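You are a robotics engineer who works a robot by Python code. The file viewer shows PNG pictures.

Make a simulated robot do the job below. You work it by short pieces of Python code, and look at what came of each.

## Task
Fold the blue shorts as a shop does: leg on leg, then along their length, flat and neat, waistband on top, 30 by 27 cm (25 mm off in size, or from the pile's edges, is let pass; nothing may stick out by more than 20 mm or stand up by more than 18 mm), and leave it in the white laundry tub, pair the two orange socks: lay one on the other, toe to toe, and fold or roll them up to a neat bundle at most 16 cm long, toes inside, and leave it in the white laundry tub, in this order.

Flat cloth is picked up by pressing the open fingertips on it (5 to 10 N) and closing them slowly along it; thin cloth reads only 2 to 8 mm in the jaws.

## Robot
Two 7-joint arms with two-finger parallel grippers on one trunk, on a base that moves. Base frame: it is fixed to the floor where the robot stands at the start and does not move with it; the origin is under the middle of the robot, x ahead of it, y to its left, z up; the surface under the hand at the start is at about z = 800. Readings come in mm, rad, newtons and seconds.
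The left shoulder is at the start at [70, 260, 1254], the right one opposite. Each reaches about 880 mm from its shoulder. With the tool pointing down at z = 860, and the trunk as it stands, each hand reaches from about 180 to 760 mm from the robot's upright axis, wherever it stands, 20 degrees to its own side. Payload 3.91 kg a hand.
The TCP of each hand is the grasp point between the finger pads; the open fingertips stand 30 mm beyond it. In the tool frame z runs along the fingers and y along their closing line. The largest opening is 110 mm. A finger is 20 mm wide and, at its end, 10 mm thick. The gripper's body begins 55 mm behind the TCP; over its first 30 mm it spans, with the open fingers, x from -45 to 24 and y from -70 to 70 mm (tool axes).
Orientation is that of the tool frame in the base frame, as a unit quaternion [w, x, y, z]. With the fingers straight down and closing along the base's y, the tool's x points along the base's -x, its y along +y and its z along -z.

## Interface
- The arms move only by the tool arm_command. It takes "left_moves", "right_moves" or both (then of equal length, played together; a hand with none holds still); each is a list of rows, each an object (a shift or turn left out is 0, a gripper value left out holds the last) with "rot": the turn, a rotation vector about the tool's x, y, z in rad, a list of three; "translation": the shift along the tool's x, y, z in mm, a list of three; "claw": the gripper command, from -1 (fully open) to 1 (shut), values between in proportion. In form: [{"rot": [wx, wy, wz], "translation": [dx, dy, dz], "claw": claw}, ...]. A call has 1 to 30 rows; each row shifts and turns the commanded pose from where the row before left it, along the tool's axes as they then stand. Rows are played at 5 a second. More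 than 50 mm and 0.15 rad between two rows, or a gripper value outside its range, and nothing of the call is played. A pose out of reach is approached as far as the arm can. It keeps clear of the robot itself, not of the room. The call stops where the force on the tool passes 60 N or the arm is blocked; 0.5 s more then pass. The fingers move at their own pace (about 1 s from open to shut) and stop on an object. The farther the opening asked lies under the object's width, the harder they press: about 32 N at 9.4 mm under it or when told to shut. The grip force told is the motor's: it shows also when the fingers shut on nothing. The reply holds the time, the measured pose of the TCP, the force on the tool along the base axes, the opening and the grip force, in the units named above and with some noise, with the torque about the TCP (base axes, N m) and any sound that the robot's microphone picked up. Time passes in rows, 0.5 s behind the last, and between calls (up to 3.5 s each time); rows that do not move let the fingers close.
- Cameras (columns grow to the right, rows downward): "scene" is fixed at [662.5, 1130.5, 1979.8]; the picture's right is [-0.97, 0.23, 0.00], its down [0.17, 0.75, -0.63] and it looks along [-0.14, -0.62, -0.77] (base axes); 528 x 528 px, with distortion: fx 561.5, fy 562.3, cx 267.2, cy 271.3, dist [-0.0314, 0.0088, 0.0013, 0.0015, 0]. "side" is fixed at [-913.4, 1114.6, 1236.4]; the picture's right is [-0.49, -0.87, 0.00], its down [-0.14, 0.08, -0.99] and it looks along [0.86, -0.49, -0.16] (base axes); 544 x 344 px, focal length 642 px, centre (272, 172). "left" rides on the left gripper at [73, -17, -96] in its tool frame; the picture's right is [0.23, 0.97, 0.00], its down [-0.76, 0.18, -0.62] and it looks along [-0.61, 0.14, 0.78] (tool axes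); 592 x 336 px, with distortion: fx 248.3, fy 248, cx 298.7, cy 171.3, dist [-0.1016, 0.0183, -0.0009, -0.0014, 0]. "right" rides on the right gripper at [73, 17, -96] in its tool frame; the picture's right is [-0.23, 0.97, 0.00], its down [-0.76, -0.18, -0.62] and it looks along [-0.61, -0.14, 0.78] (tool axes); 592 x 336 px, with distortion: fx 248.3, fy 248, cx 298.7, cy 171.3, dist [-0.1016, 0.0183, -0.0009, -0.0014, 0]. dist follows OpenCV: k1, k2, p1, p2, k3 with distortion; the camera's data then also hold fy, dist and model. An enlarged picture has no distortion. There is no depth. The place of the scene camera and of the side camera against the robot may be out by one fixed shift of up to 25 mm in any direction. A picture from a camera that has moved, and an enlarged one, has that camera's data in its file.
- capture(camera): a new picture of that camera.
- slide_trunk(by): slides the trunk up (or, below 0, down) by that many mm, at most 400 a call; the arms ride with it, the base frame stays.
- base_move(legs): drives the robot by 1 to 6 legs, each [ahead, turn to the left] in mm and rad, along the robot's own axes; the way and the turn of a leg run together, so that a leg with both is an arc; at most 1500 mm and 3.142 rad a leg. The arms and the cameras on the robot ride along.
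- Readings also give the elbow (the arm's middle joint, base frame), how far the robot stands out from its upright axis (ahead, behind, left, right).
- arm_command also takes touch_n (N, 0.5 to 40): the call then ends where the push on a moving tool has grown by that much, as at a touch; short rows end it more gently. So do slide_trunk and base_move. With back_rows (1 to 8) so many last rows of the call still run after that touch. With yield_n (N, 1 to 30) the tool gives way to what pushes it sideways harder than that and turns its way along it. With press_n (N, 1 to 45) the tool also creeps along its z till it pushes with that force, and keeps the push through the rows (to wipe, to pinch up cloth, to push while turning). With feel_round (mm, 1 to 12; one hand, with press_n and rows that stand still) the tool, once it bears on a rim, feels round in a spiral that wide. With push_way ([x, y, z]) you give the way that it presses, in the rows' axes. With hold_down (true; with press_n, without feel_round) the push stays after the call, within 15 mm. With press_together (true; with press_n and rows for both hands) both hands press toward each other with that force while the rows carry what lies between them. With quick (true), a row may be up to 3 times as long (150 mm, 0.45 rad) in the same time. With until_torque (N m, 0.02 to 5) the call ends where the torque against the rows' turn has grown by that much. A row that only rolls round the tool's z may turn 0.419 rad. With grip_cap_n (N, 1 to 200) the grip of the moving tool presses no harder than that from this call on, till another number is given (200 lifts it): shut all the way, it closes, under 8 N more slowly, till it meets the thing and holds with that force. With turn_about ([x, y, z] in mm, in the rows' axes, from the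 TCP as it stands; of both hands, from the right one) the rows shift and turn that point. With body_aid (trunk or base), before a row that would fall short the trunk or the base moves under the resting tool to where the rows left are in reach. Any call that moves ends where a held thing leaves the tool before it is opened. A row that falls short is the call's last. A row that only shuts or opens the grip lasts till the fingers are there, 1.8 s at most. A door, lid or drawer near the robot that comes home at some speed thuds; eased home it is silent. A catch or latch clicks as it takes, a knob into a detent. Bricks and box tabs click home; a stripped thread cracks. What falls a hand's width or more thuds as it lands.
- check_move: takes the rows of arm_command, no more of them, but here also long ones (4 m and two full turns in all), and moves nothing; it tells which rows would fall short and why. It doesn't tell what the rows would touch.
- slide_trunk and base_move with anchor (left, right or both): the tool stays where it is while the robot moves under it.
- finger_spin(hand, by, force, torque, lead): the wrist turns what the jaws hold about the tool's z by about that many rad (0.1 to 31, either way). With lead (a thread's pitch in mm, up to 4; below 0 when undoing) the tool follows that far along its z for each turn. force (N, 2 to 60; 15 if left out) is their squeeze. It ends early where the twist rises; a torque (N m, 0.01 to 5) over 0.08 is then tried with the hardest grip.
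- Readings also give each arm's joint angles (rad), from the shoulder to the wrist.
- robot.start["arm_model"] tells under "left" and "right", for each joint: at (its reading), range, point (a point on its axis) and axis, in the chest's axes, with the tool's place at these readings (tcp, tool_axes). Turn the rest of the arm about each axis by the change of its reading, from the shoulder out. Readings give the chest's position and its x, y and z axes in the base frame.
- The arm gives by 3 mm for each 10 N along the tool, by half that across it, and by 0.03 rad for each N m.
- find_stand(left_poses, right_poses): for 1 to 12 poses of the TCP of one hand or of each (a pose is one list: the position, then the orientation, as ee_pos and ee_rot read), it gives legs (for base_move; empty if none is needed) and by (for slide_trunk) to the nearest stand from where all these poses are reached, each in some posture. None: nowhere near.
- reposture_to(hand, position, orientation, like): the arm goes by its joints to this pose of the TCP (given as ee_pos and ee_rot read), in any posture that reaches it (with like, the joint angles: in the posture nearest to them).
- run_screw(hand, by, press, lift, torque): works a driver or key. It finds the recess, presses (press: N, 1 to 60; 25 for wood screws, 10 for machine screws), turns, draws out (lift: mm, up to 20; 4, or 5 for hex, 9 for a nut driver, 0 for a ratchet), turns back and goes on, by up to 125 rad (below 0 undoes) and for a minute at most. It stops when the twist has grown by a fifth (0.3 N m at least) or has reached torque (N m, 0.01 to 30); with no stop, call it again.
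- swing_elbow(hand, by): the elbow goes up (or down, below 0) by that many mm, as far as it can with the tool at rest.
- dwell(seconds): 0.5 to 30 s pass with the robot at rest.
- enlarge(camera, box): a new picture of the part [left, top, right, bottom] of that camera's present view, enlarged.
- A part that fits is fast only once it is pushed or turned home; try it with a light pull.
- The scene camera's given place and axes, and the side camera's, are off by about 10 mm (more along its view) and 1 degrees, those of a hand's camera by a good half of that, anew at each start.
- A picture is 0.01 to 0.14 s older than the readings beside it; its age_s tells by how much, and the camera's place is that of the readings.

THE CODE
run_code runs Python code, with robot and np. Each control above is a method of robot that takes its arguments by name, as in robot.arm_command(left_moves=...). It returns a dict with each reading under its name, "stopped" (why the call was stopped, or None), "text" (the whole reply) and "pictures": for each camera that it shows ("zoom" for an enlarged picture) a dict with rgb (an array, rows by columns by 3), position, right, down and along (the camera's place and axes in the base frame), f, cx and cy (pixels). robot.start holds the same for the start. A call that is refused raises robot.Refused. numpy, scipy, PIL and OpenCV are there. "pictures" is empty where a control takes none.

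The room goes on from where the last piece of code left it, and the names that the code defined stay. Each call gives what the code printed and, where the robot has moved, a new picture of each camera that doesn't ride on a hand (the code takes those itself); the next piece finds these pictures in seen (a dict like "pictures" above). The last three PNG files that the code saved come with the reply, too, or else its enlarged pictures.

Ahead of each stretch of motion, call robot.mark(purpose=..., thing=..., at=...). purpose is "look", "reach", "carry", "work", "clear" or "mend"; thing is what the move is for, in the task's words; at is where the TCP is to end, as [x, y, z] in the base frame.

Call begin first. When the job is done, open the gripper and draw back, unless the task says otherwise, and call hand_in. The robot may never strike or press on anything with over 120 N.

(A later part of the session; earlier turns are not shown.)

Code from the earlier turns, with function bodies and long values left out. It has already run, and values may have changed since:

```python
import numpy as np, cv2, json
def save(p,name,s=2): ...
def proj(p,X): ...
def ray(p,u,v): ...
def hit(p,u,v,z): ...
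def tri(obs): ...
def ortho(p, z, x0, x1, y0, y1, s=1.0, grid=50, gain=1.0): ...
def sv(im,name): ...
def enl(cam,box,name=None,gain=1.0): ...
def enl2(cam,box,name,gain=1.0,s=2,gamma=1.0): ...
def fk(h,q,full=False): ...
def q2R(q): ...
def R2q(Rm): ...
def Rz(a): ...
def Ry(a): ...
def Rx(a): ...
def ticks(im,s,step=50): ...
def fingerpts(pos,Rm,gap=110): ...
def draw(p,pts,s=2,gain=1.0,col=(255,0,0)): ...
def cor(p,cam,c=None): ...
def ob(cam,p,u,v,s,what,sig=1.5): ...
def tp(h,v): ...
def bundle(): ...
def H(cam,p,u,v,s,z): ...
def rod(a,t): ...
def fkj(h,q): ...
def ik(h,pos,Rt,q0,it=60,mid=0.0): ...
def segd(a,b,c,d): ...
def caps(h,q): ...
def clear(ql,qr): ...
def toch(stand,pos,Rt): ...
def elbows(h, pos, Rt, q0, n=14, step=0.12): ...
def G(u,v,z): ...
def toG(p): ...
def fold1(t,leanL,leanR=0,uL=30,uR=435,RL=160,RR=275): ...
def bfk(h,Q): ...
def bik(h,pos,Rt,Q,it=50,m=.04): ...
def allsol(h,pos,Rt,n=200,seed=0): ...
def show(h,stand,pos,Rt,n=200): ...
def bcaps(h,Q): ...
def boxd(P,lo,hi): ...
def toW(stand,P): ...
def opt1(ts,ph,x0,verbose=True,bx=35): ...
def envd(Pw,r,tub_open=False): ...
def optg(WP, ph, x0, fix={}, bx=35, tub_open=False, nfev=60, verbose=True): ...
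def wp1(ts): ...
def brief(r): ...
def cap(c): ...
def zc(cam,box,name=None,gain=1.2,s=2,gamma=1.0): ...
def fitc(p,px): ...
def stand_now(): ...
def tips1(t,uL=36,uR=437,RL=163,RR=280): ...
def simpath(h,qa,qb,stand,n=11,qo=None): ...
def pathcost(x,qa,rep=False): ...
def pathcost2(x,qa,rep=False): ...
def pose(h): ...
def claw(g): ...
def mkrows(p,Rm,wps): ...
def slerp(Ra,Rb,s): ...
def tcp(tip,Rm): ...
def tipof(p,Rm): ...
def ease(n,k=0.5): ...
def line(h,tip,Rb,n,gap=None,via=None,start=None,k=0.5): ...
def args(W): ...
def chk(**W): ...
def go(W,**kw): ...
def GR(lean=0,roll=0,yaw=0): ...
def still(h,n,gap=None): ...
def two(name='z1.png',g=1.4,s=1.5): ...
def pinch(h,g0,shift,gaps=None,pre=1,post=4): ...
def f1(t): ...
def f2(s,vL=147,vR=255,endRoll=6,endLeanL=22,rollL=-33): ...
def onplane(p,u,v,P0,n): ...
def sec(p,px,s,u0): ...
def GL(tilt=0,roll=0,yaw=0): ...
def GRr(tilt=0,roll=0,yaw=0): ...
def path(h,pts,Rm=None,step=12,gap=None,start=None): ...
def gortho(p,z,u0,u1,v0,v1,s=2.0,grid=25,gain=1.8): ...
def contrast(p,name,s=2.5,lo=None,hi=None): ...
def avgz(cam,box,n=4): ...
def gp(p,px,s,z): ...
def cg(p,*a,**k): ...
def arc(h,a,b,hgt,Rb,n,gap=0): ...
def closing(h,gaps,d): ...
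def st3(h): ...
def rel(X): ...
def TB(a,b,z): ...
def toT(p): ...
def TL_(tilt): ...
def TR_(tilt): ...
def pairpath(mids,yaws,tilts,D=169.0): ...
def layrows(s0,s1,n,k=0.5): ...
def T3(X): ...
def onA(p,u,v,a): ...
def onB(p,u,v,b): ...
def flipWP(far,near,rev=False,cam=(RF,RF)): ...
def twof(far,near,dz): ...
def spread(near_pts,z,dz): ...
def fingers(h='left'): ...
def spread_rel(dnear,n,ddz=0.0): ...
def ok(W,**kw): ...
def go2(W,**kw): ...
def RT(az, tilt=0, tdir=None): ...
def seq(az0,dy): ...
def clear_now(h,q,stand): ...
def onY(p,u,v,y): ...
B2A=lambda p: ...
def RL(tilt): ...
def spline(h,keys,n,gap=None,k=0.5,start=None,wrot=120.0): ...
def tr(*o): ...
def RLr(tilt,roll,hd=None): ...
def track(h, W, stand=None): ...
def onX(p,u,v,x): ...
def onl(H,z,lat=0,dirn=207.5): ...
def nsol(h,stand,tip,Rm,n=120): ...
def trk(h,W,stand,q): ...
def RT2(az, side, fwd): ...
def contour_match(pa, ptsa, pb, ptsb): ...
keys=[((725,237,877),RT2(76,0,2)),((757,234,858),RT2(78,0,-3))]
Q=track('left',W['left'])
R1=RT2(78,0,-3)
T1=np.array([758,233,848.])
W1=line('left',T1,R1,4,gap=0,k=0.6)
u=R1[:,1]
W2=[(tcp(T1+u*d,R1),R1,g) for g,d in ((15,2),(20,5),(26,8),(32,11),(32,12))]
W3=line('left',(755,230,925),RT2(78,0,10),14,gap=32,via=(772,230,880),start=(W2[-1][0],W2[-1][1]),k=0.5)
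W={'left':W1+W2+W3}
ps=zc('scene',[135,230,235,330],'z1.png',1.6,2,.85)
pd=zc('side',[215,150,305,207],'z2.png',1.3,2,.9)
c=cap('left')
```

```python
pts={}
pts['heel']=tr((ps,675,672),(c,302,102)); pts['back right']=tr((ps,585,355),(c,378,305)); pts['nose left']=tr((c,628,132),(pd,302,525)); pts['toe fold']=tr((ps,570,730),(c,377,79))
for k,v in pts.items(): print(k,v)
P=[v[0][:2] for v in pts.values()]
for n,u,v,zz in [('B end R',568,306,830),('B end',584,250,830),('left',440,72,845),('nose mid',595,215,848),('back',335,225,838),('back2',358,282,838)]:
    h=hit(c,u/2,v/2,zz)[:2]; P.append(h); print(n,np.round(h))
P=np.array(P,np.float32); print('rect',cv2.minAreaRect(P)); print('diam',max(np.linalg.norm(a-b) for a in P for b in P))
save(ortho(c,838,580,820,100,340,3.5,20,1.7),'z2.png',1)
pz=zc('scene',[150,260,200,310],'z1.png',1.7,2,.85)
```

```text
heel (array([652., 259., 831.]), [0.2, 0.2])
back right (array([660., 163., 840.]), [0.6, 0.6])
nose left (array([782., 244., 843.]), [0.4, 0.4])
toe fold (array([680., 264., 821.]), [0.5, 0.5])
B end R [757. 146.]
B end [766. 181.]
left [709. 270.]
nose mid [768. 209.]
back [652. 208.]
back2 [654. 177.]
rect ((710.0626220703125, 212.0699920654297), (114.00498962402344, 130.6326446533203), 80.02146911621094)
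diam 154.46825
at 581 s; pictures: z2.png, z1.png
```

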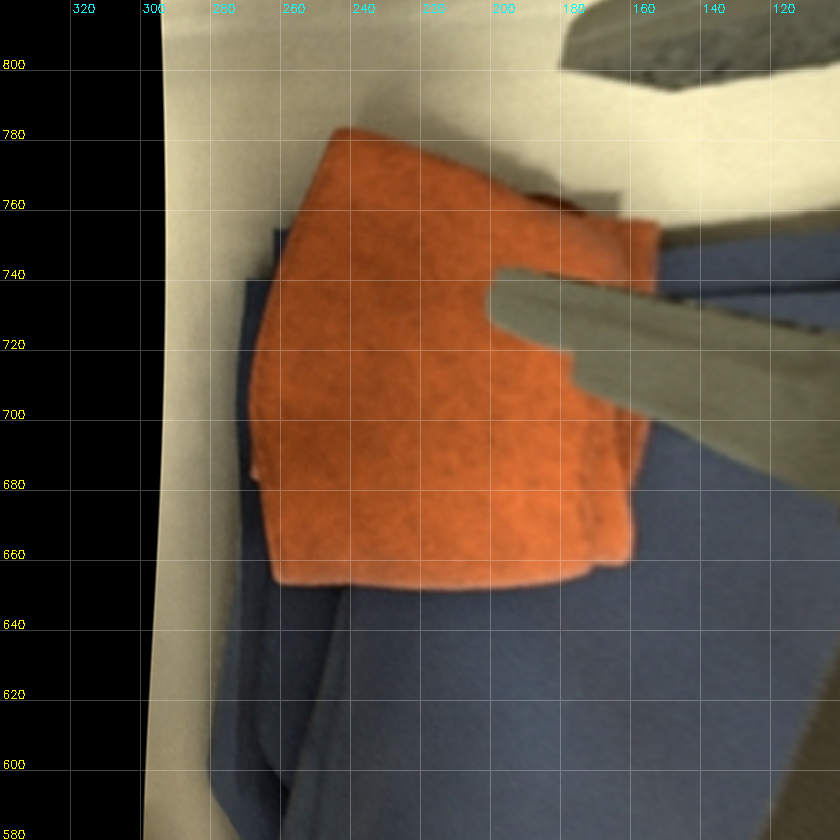

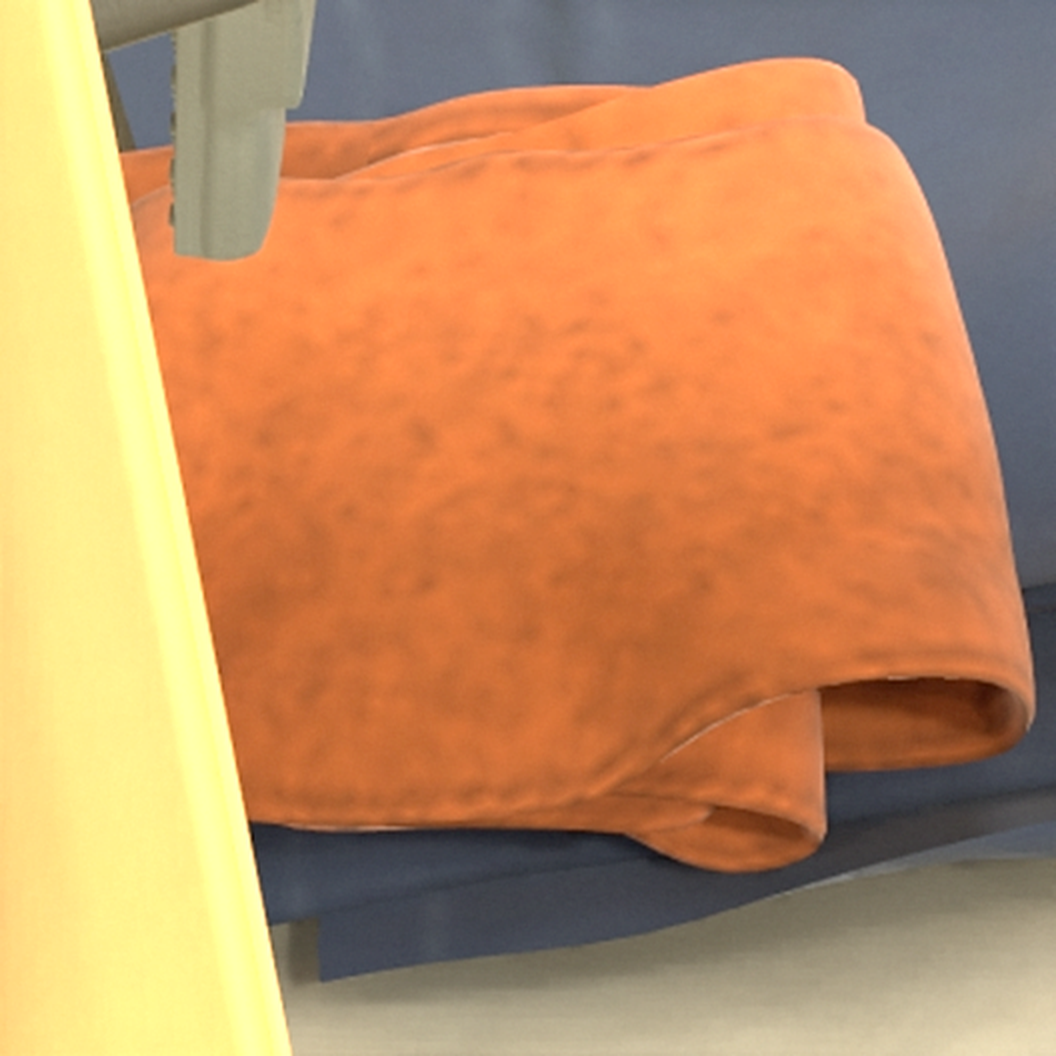

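```python
for keys in ([((715,235,985),RT2(80,0,28)),((560,265,1075),RT2(86,0,62))],
             [((715,235,985),RT2(80,0,28)),((520,265,1085),RT2(86,0,72))],
             [((715,235,985),RT2(80,0,28)),((600,255,1060),RT2(84,0,52))]):
    W={'left':spline('left',keys,16,gap=90,k=0.5)}
    Q=track('left',W['left']); print(ok(W)); print(np.round(Q[[4,8,12,15]],2)); print([float(clear_now('left',q,stand_now())[0].min()) for q in Q[::3]], clear_now('left',Q[-1],stand_now())[1][6])
```

```text
CHECK: left hand would fall short: row 14, 15, 16 (row 14: joint 4 at its end (1 is at the shoulder); short by 7.0 mm and 0.017 rad; the last pose is in reach with the trunk moved by 50.0 mm; with body_aid the robot looks for a place from which the rows are in reach)
False
[[ 0.48  0.05  0.42  1.78 -0.37 -1.79 -1.39]
 [ 0.29 -0.03  0.43  2.18 -0.38 -1.7  -1.37]
 [-0.    0.38  0.07  2.47 -0.24 -1.59 -0.87]
 [ 1.67  0.9  -2.53  2.47 -0.08 -1.77  0.83]]
[91.0, 97.0, 139.0, 160.0, 199.0, 135.0] [ 520.  478. 1333.]
CHECK: left hand would fall short: row 12, 13, 14, 15, 16 (row 12: joint 4 at its end (1 is at the shoulder); short by 7.0 mm and 0.017 rad; the last pose is in reach with the trunk moved by -450.0 mm; with body_aid the robot looks for a place from which the rows are in reach)
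False
[[ 0.45  0.03  0.42  1.85 -0.37 -1.78 -1.39]
 [ 0.21 -0.04  0.42  2.28 -0.39 -1.63 -1.33]
 [-0.04 -0.36  0.38  2.47  0.18 -1.13 -2.05]
 [-0.34 -0.36  0.26  2.47  0.1  -0.63 -1.87]]
[93.0, 101.0, 149.0, 180.0, 236.0, 292.0] [ 35. 253. 987.]
True
[[ 0.51  0.06  0.41  1.71 -0.36 -1.8  -1.39]
 [ 0.36 -0.02  0.44  2.06 -0.37 -1.75 -1.39]
 [ 0.22 -0.08  0.44  2.34 -0.37 -1.69 -1.38]
 [ 0.13 -0.11  0.45  2.46 -0.38 -1.63 -1.37]]
[90.0, 95.0, 121.0, 147.0, 167.0, 192.0] [228. 269. 962.]
at 581 s; pictures: scene, side
```

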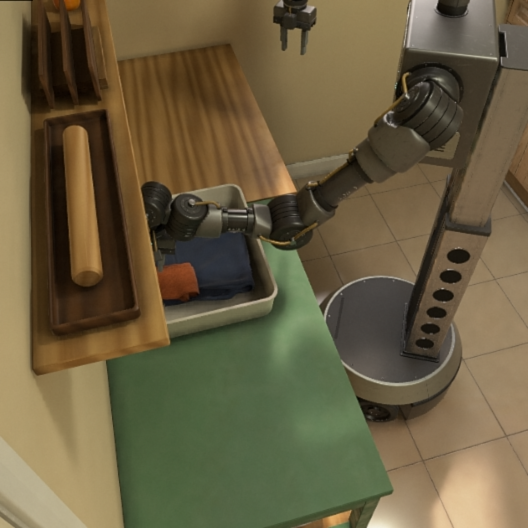

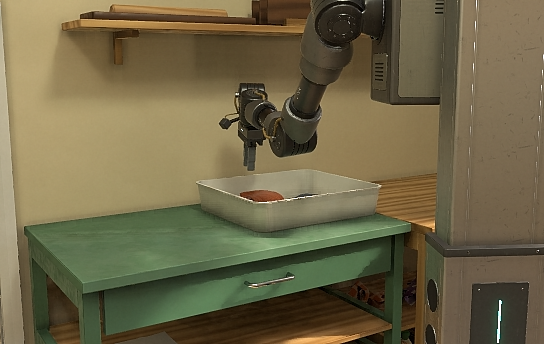

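```python
keys=[((712,236,988),RT2(80,0,27)),((605,255,1062),RT2(84,0,46))]
W={'left':spline('left',keys,14,gap=90,k=0.5)}
robot.mark(purpose='clear',thing='orange socks',at=[float(x) for x in W['left'][-1][0]])
r=go2(W)
ps=zc('scene',[140,185,290,335],'z1.png',1.6,2,.85)
pd=zc('side',[190,140,390,240],'z2.png',1.3,2,.9)
c=cap('left'); save(np.clip(255*(c['rgb']/255.)**0.8*1.5,0,255).astype(np.uint8),'z3.png',2)
```

```text
t 584.5 stopped: None
left tip [ 605.2  255.6 1062.4] z [ 0.72 -0.08 -0.69] y [ 0.69 -0.07  0.72] F [-0.3, 0.2, 0.4] gap 90.1 0.0 q [ 0.21 -0.08  0.42  2.43 -0.3  -1.8  -1.43] elb [261.0, 264.0, 970.0]
right tip [ 261.6 -324.7 1120.3] z [ 0. -0. -1.] y [-0.79  0.62 -0.  ] F [-0.4, -0.6, -0.2] gap 48.4 0.0 q [ 2.11  0.75 -2.04  2.22 -1.27  0.26  1.63] elb [80.0, -469.0, 1474.0]
base [-3.1, 126.3, -0.451] chest [-3.5, 123.2, 1333.5]
["left joints allow a turn about the tool's z of: [1.571, -0.873]", 'stops so far: 3']
at 585 s; pictures: scene, side, z1.png, z2.png, z3.png
```

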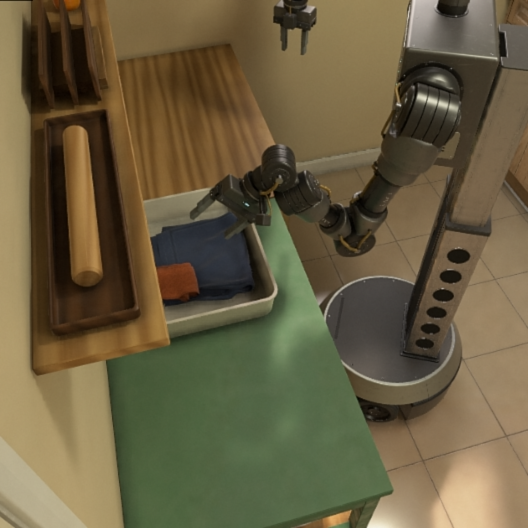

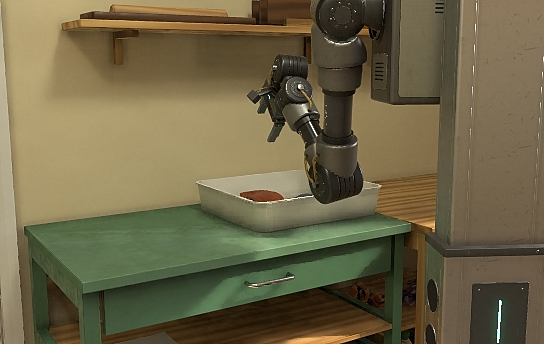

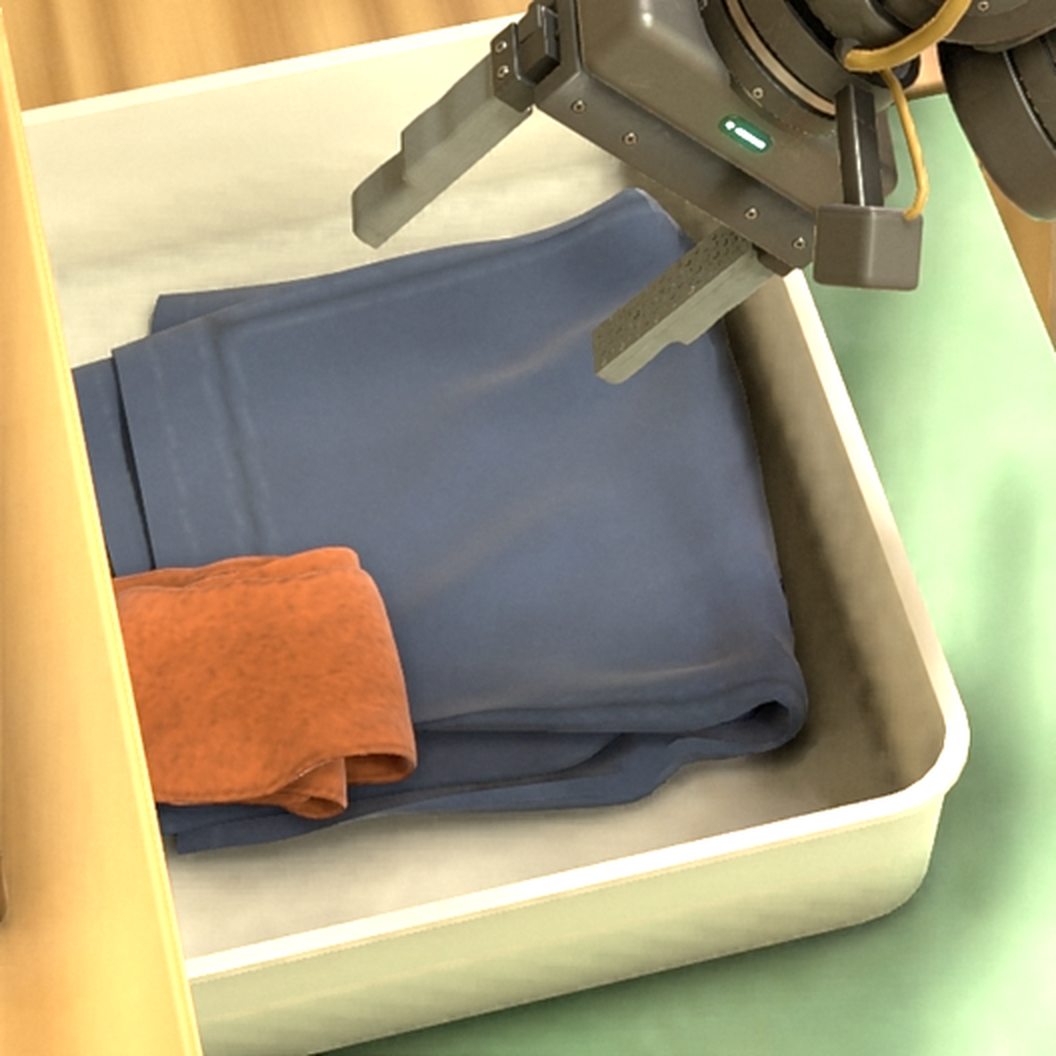

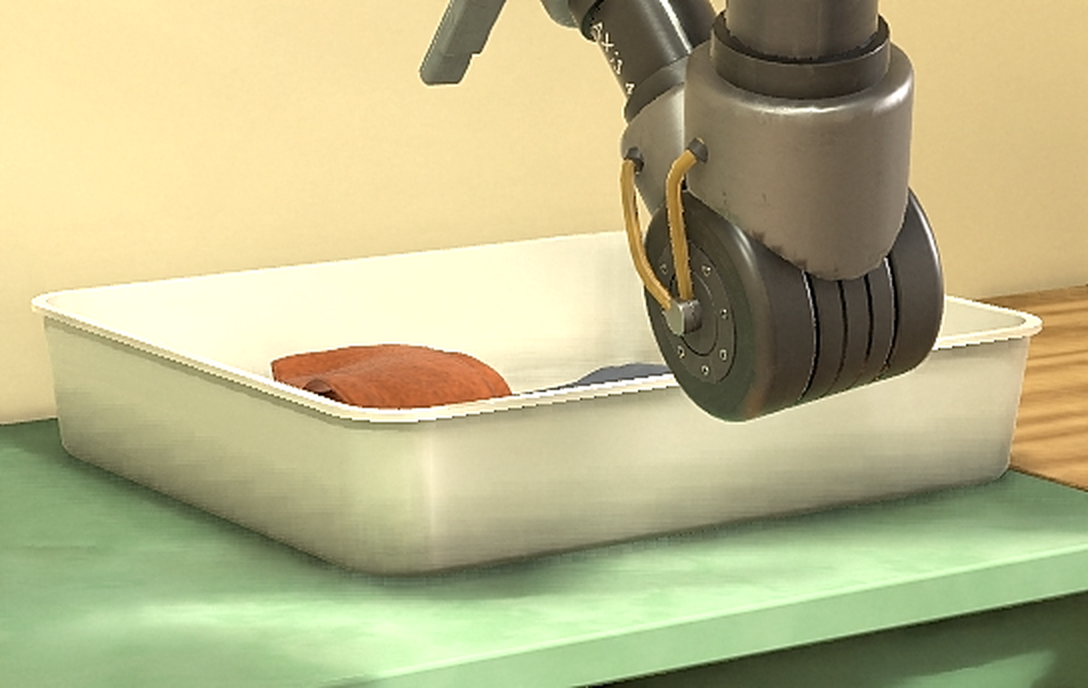

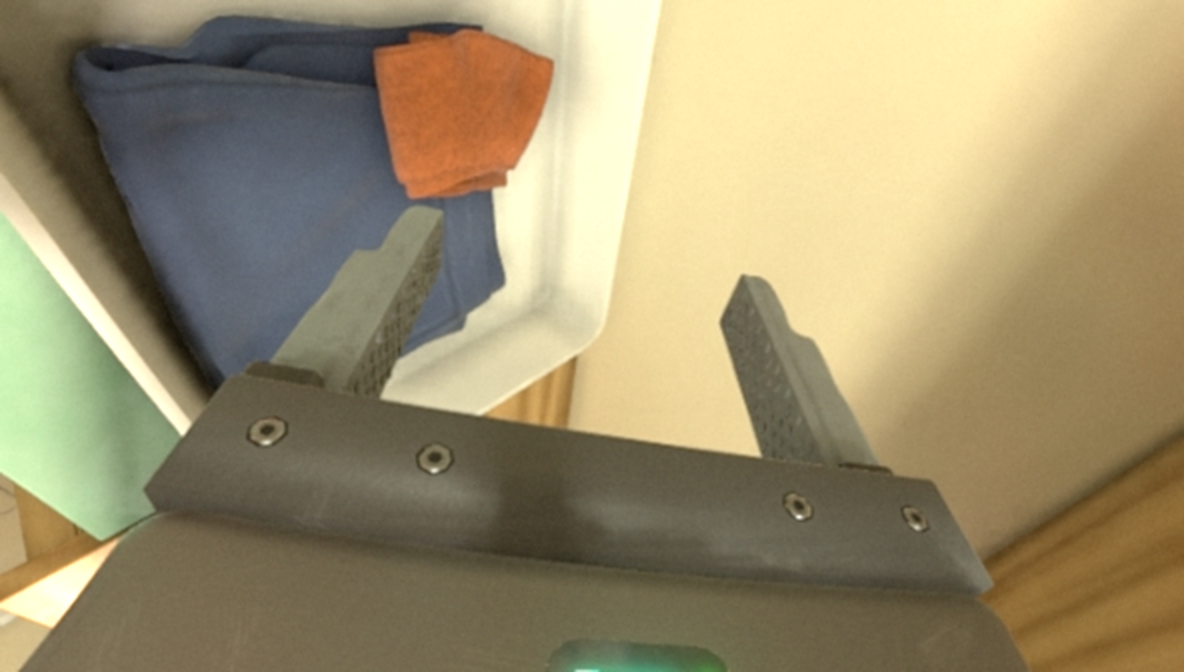

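```python
out=[(160,295),(152,333),(113,352),(75,370),(178,852),(400,818),(625,805),(680,765),(790,745),(806,705),(790,600),(760,460),(725,320),(690,245),(640,188),(560,222),(460,243),(300,280)]
zs=[808,808,822,818,806,806,806,808,810,820,822,822,822,828,832,822,818,810]
P=np.array([hit(ps,u/2,v/2,zz)[:2] for (u,v),zz in zip(out,zs)]+[[757,262],[757,60]],np.float32)
print(np.round(P)); print(cv2.minAreaRect(P))
for u,v in [(620,366),(600,370),(560,385)]:
    print((u,v),[np.round(onY(pd,u/2,v/2,yy)) for yy in (0,30,60,100,150)])
save(ortho(ps,818,460,800,-60,340,2.4,20,1.7),'z1.png',1)
z=zc('left',[20,0,300,200],'z3.png',1.7,2,.8)
zr=cap('right'); save(np.clip(255*(zr['rgb']/255.)**0.8*1.3,0,255).astype(np.uint8),'z2.png',2)
```

```text
[[720. -20.]
 [725.   1.]
 [741.  21.]
 [757.  24.]
 [742. 260.]
 [661. 263.]
 [580. 276.]
 [557. 264.]
 [516. 266.]
 [507. 256.]
 [503. 208.]
 [500. 136.]
 [499.  60.]
 [506.  21.]
 [520. -11.]
 [555. -10.]
 [596. -11.]
 [663. -13.]
 [757. 262.]
 [757.  60.]]
((630.4752197265625, 128.87493896484375), (290.27215576171875, 260.47723388671875), 87.73771667480469)
(620, 366) [array([805.,   0., 813.]), array([758.,  30., 824.]), array([712.,  60., 835.]), array([649., 100., 851.]), array([572., 150., 869.])]
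(600, 370) [array([827.,   0., 807.]), array([780.,  30., 818.]), array([732.,  60., 829.]), array([670., 100., 845.]), array([591., 150., 864.])]
(560, 385) [array([872.,   0., 789.]), array([824.,  30., 801.]), array([776.,  60., 813.]), array([711., 100., 829.]), array([630., 150., 849.])]
at 585 s; pictures: z1.png, z3.png, z2.png
```

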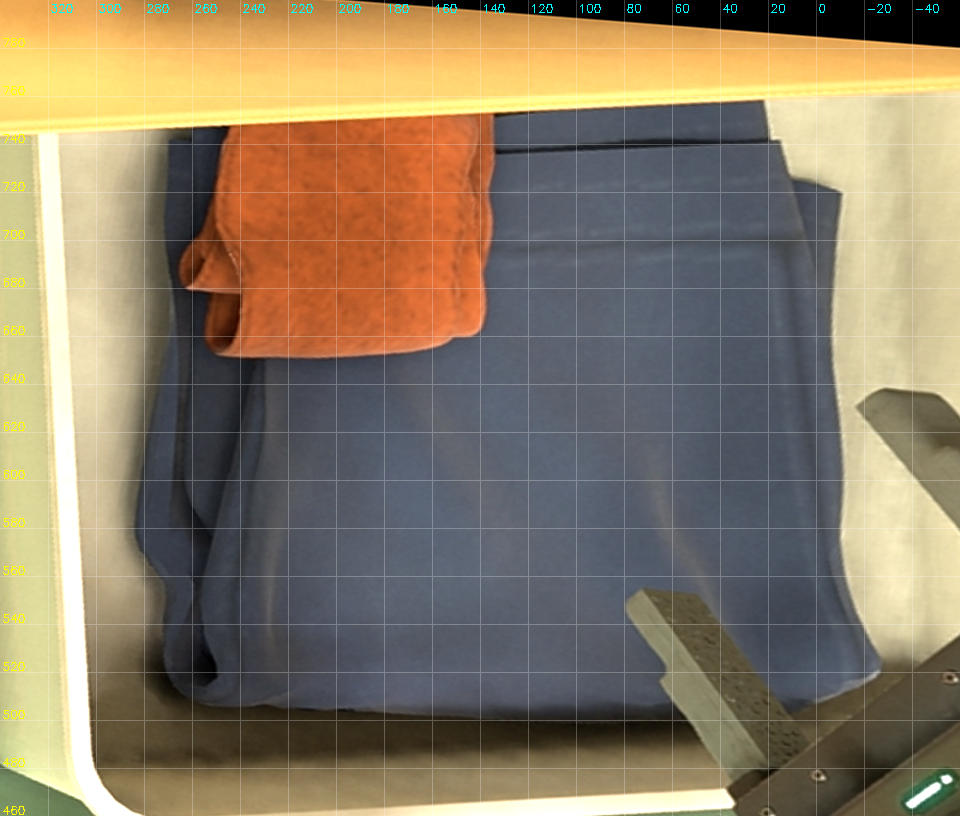

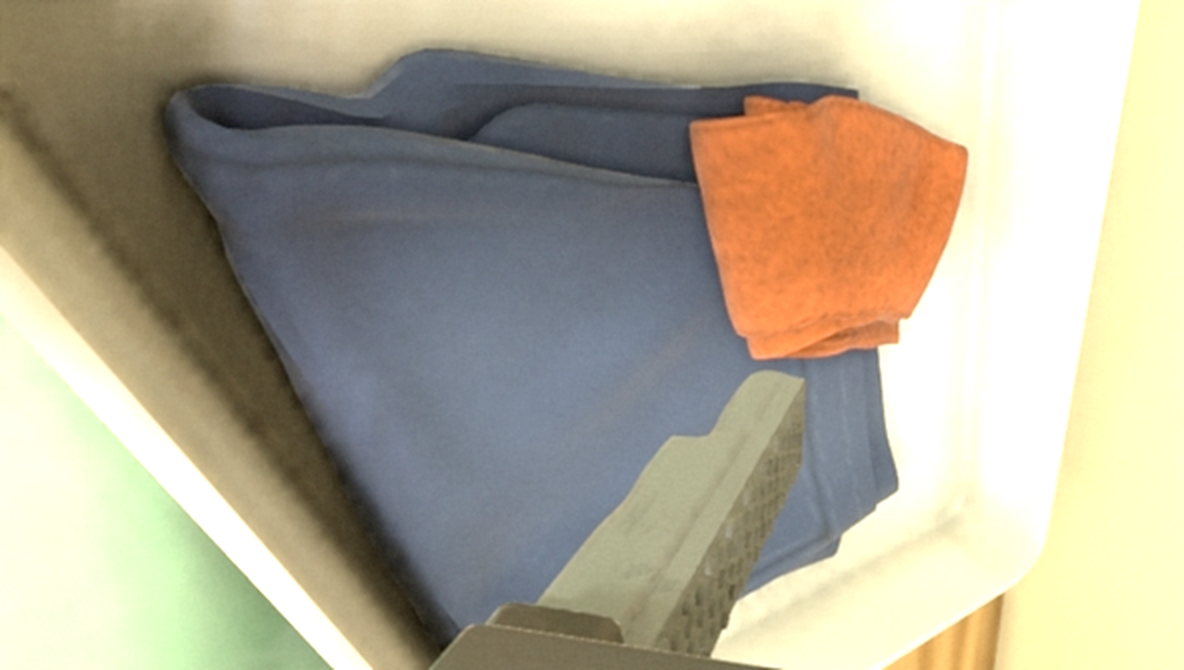

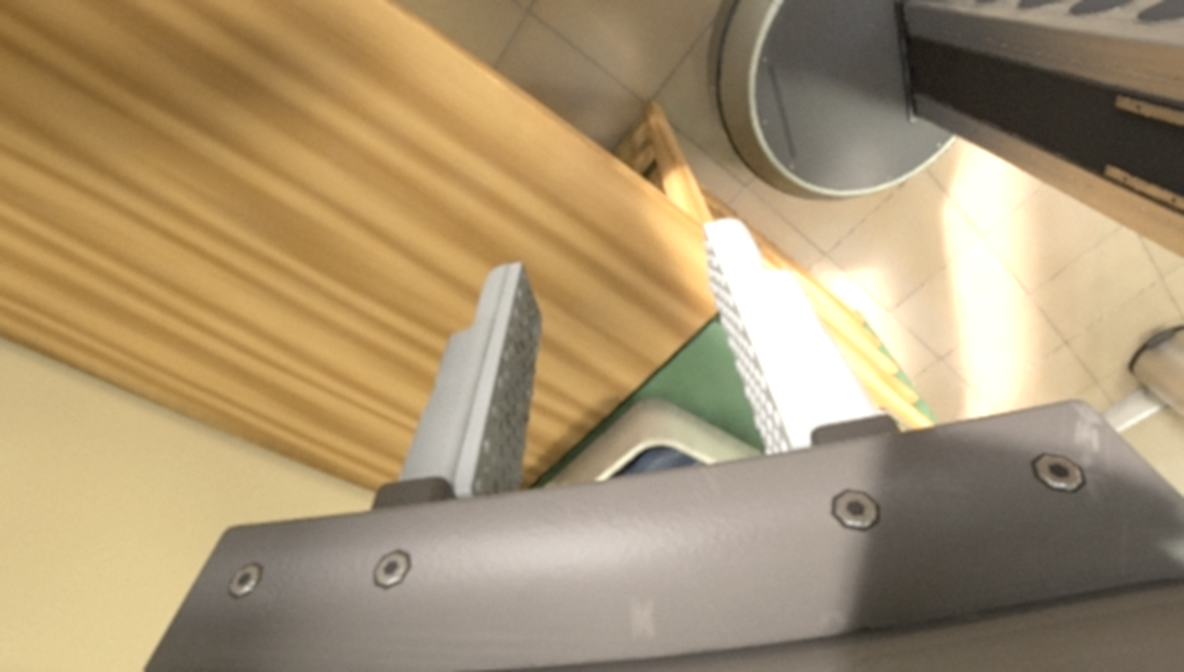

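Request:
hand_in()

```text
Handed in.
```

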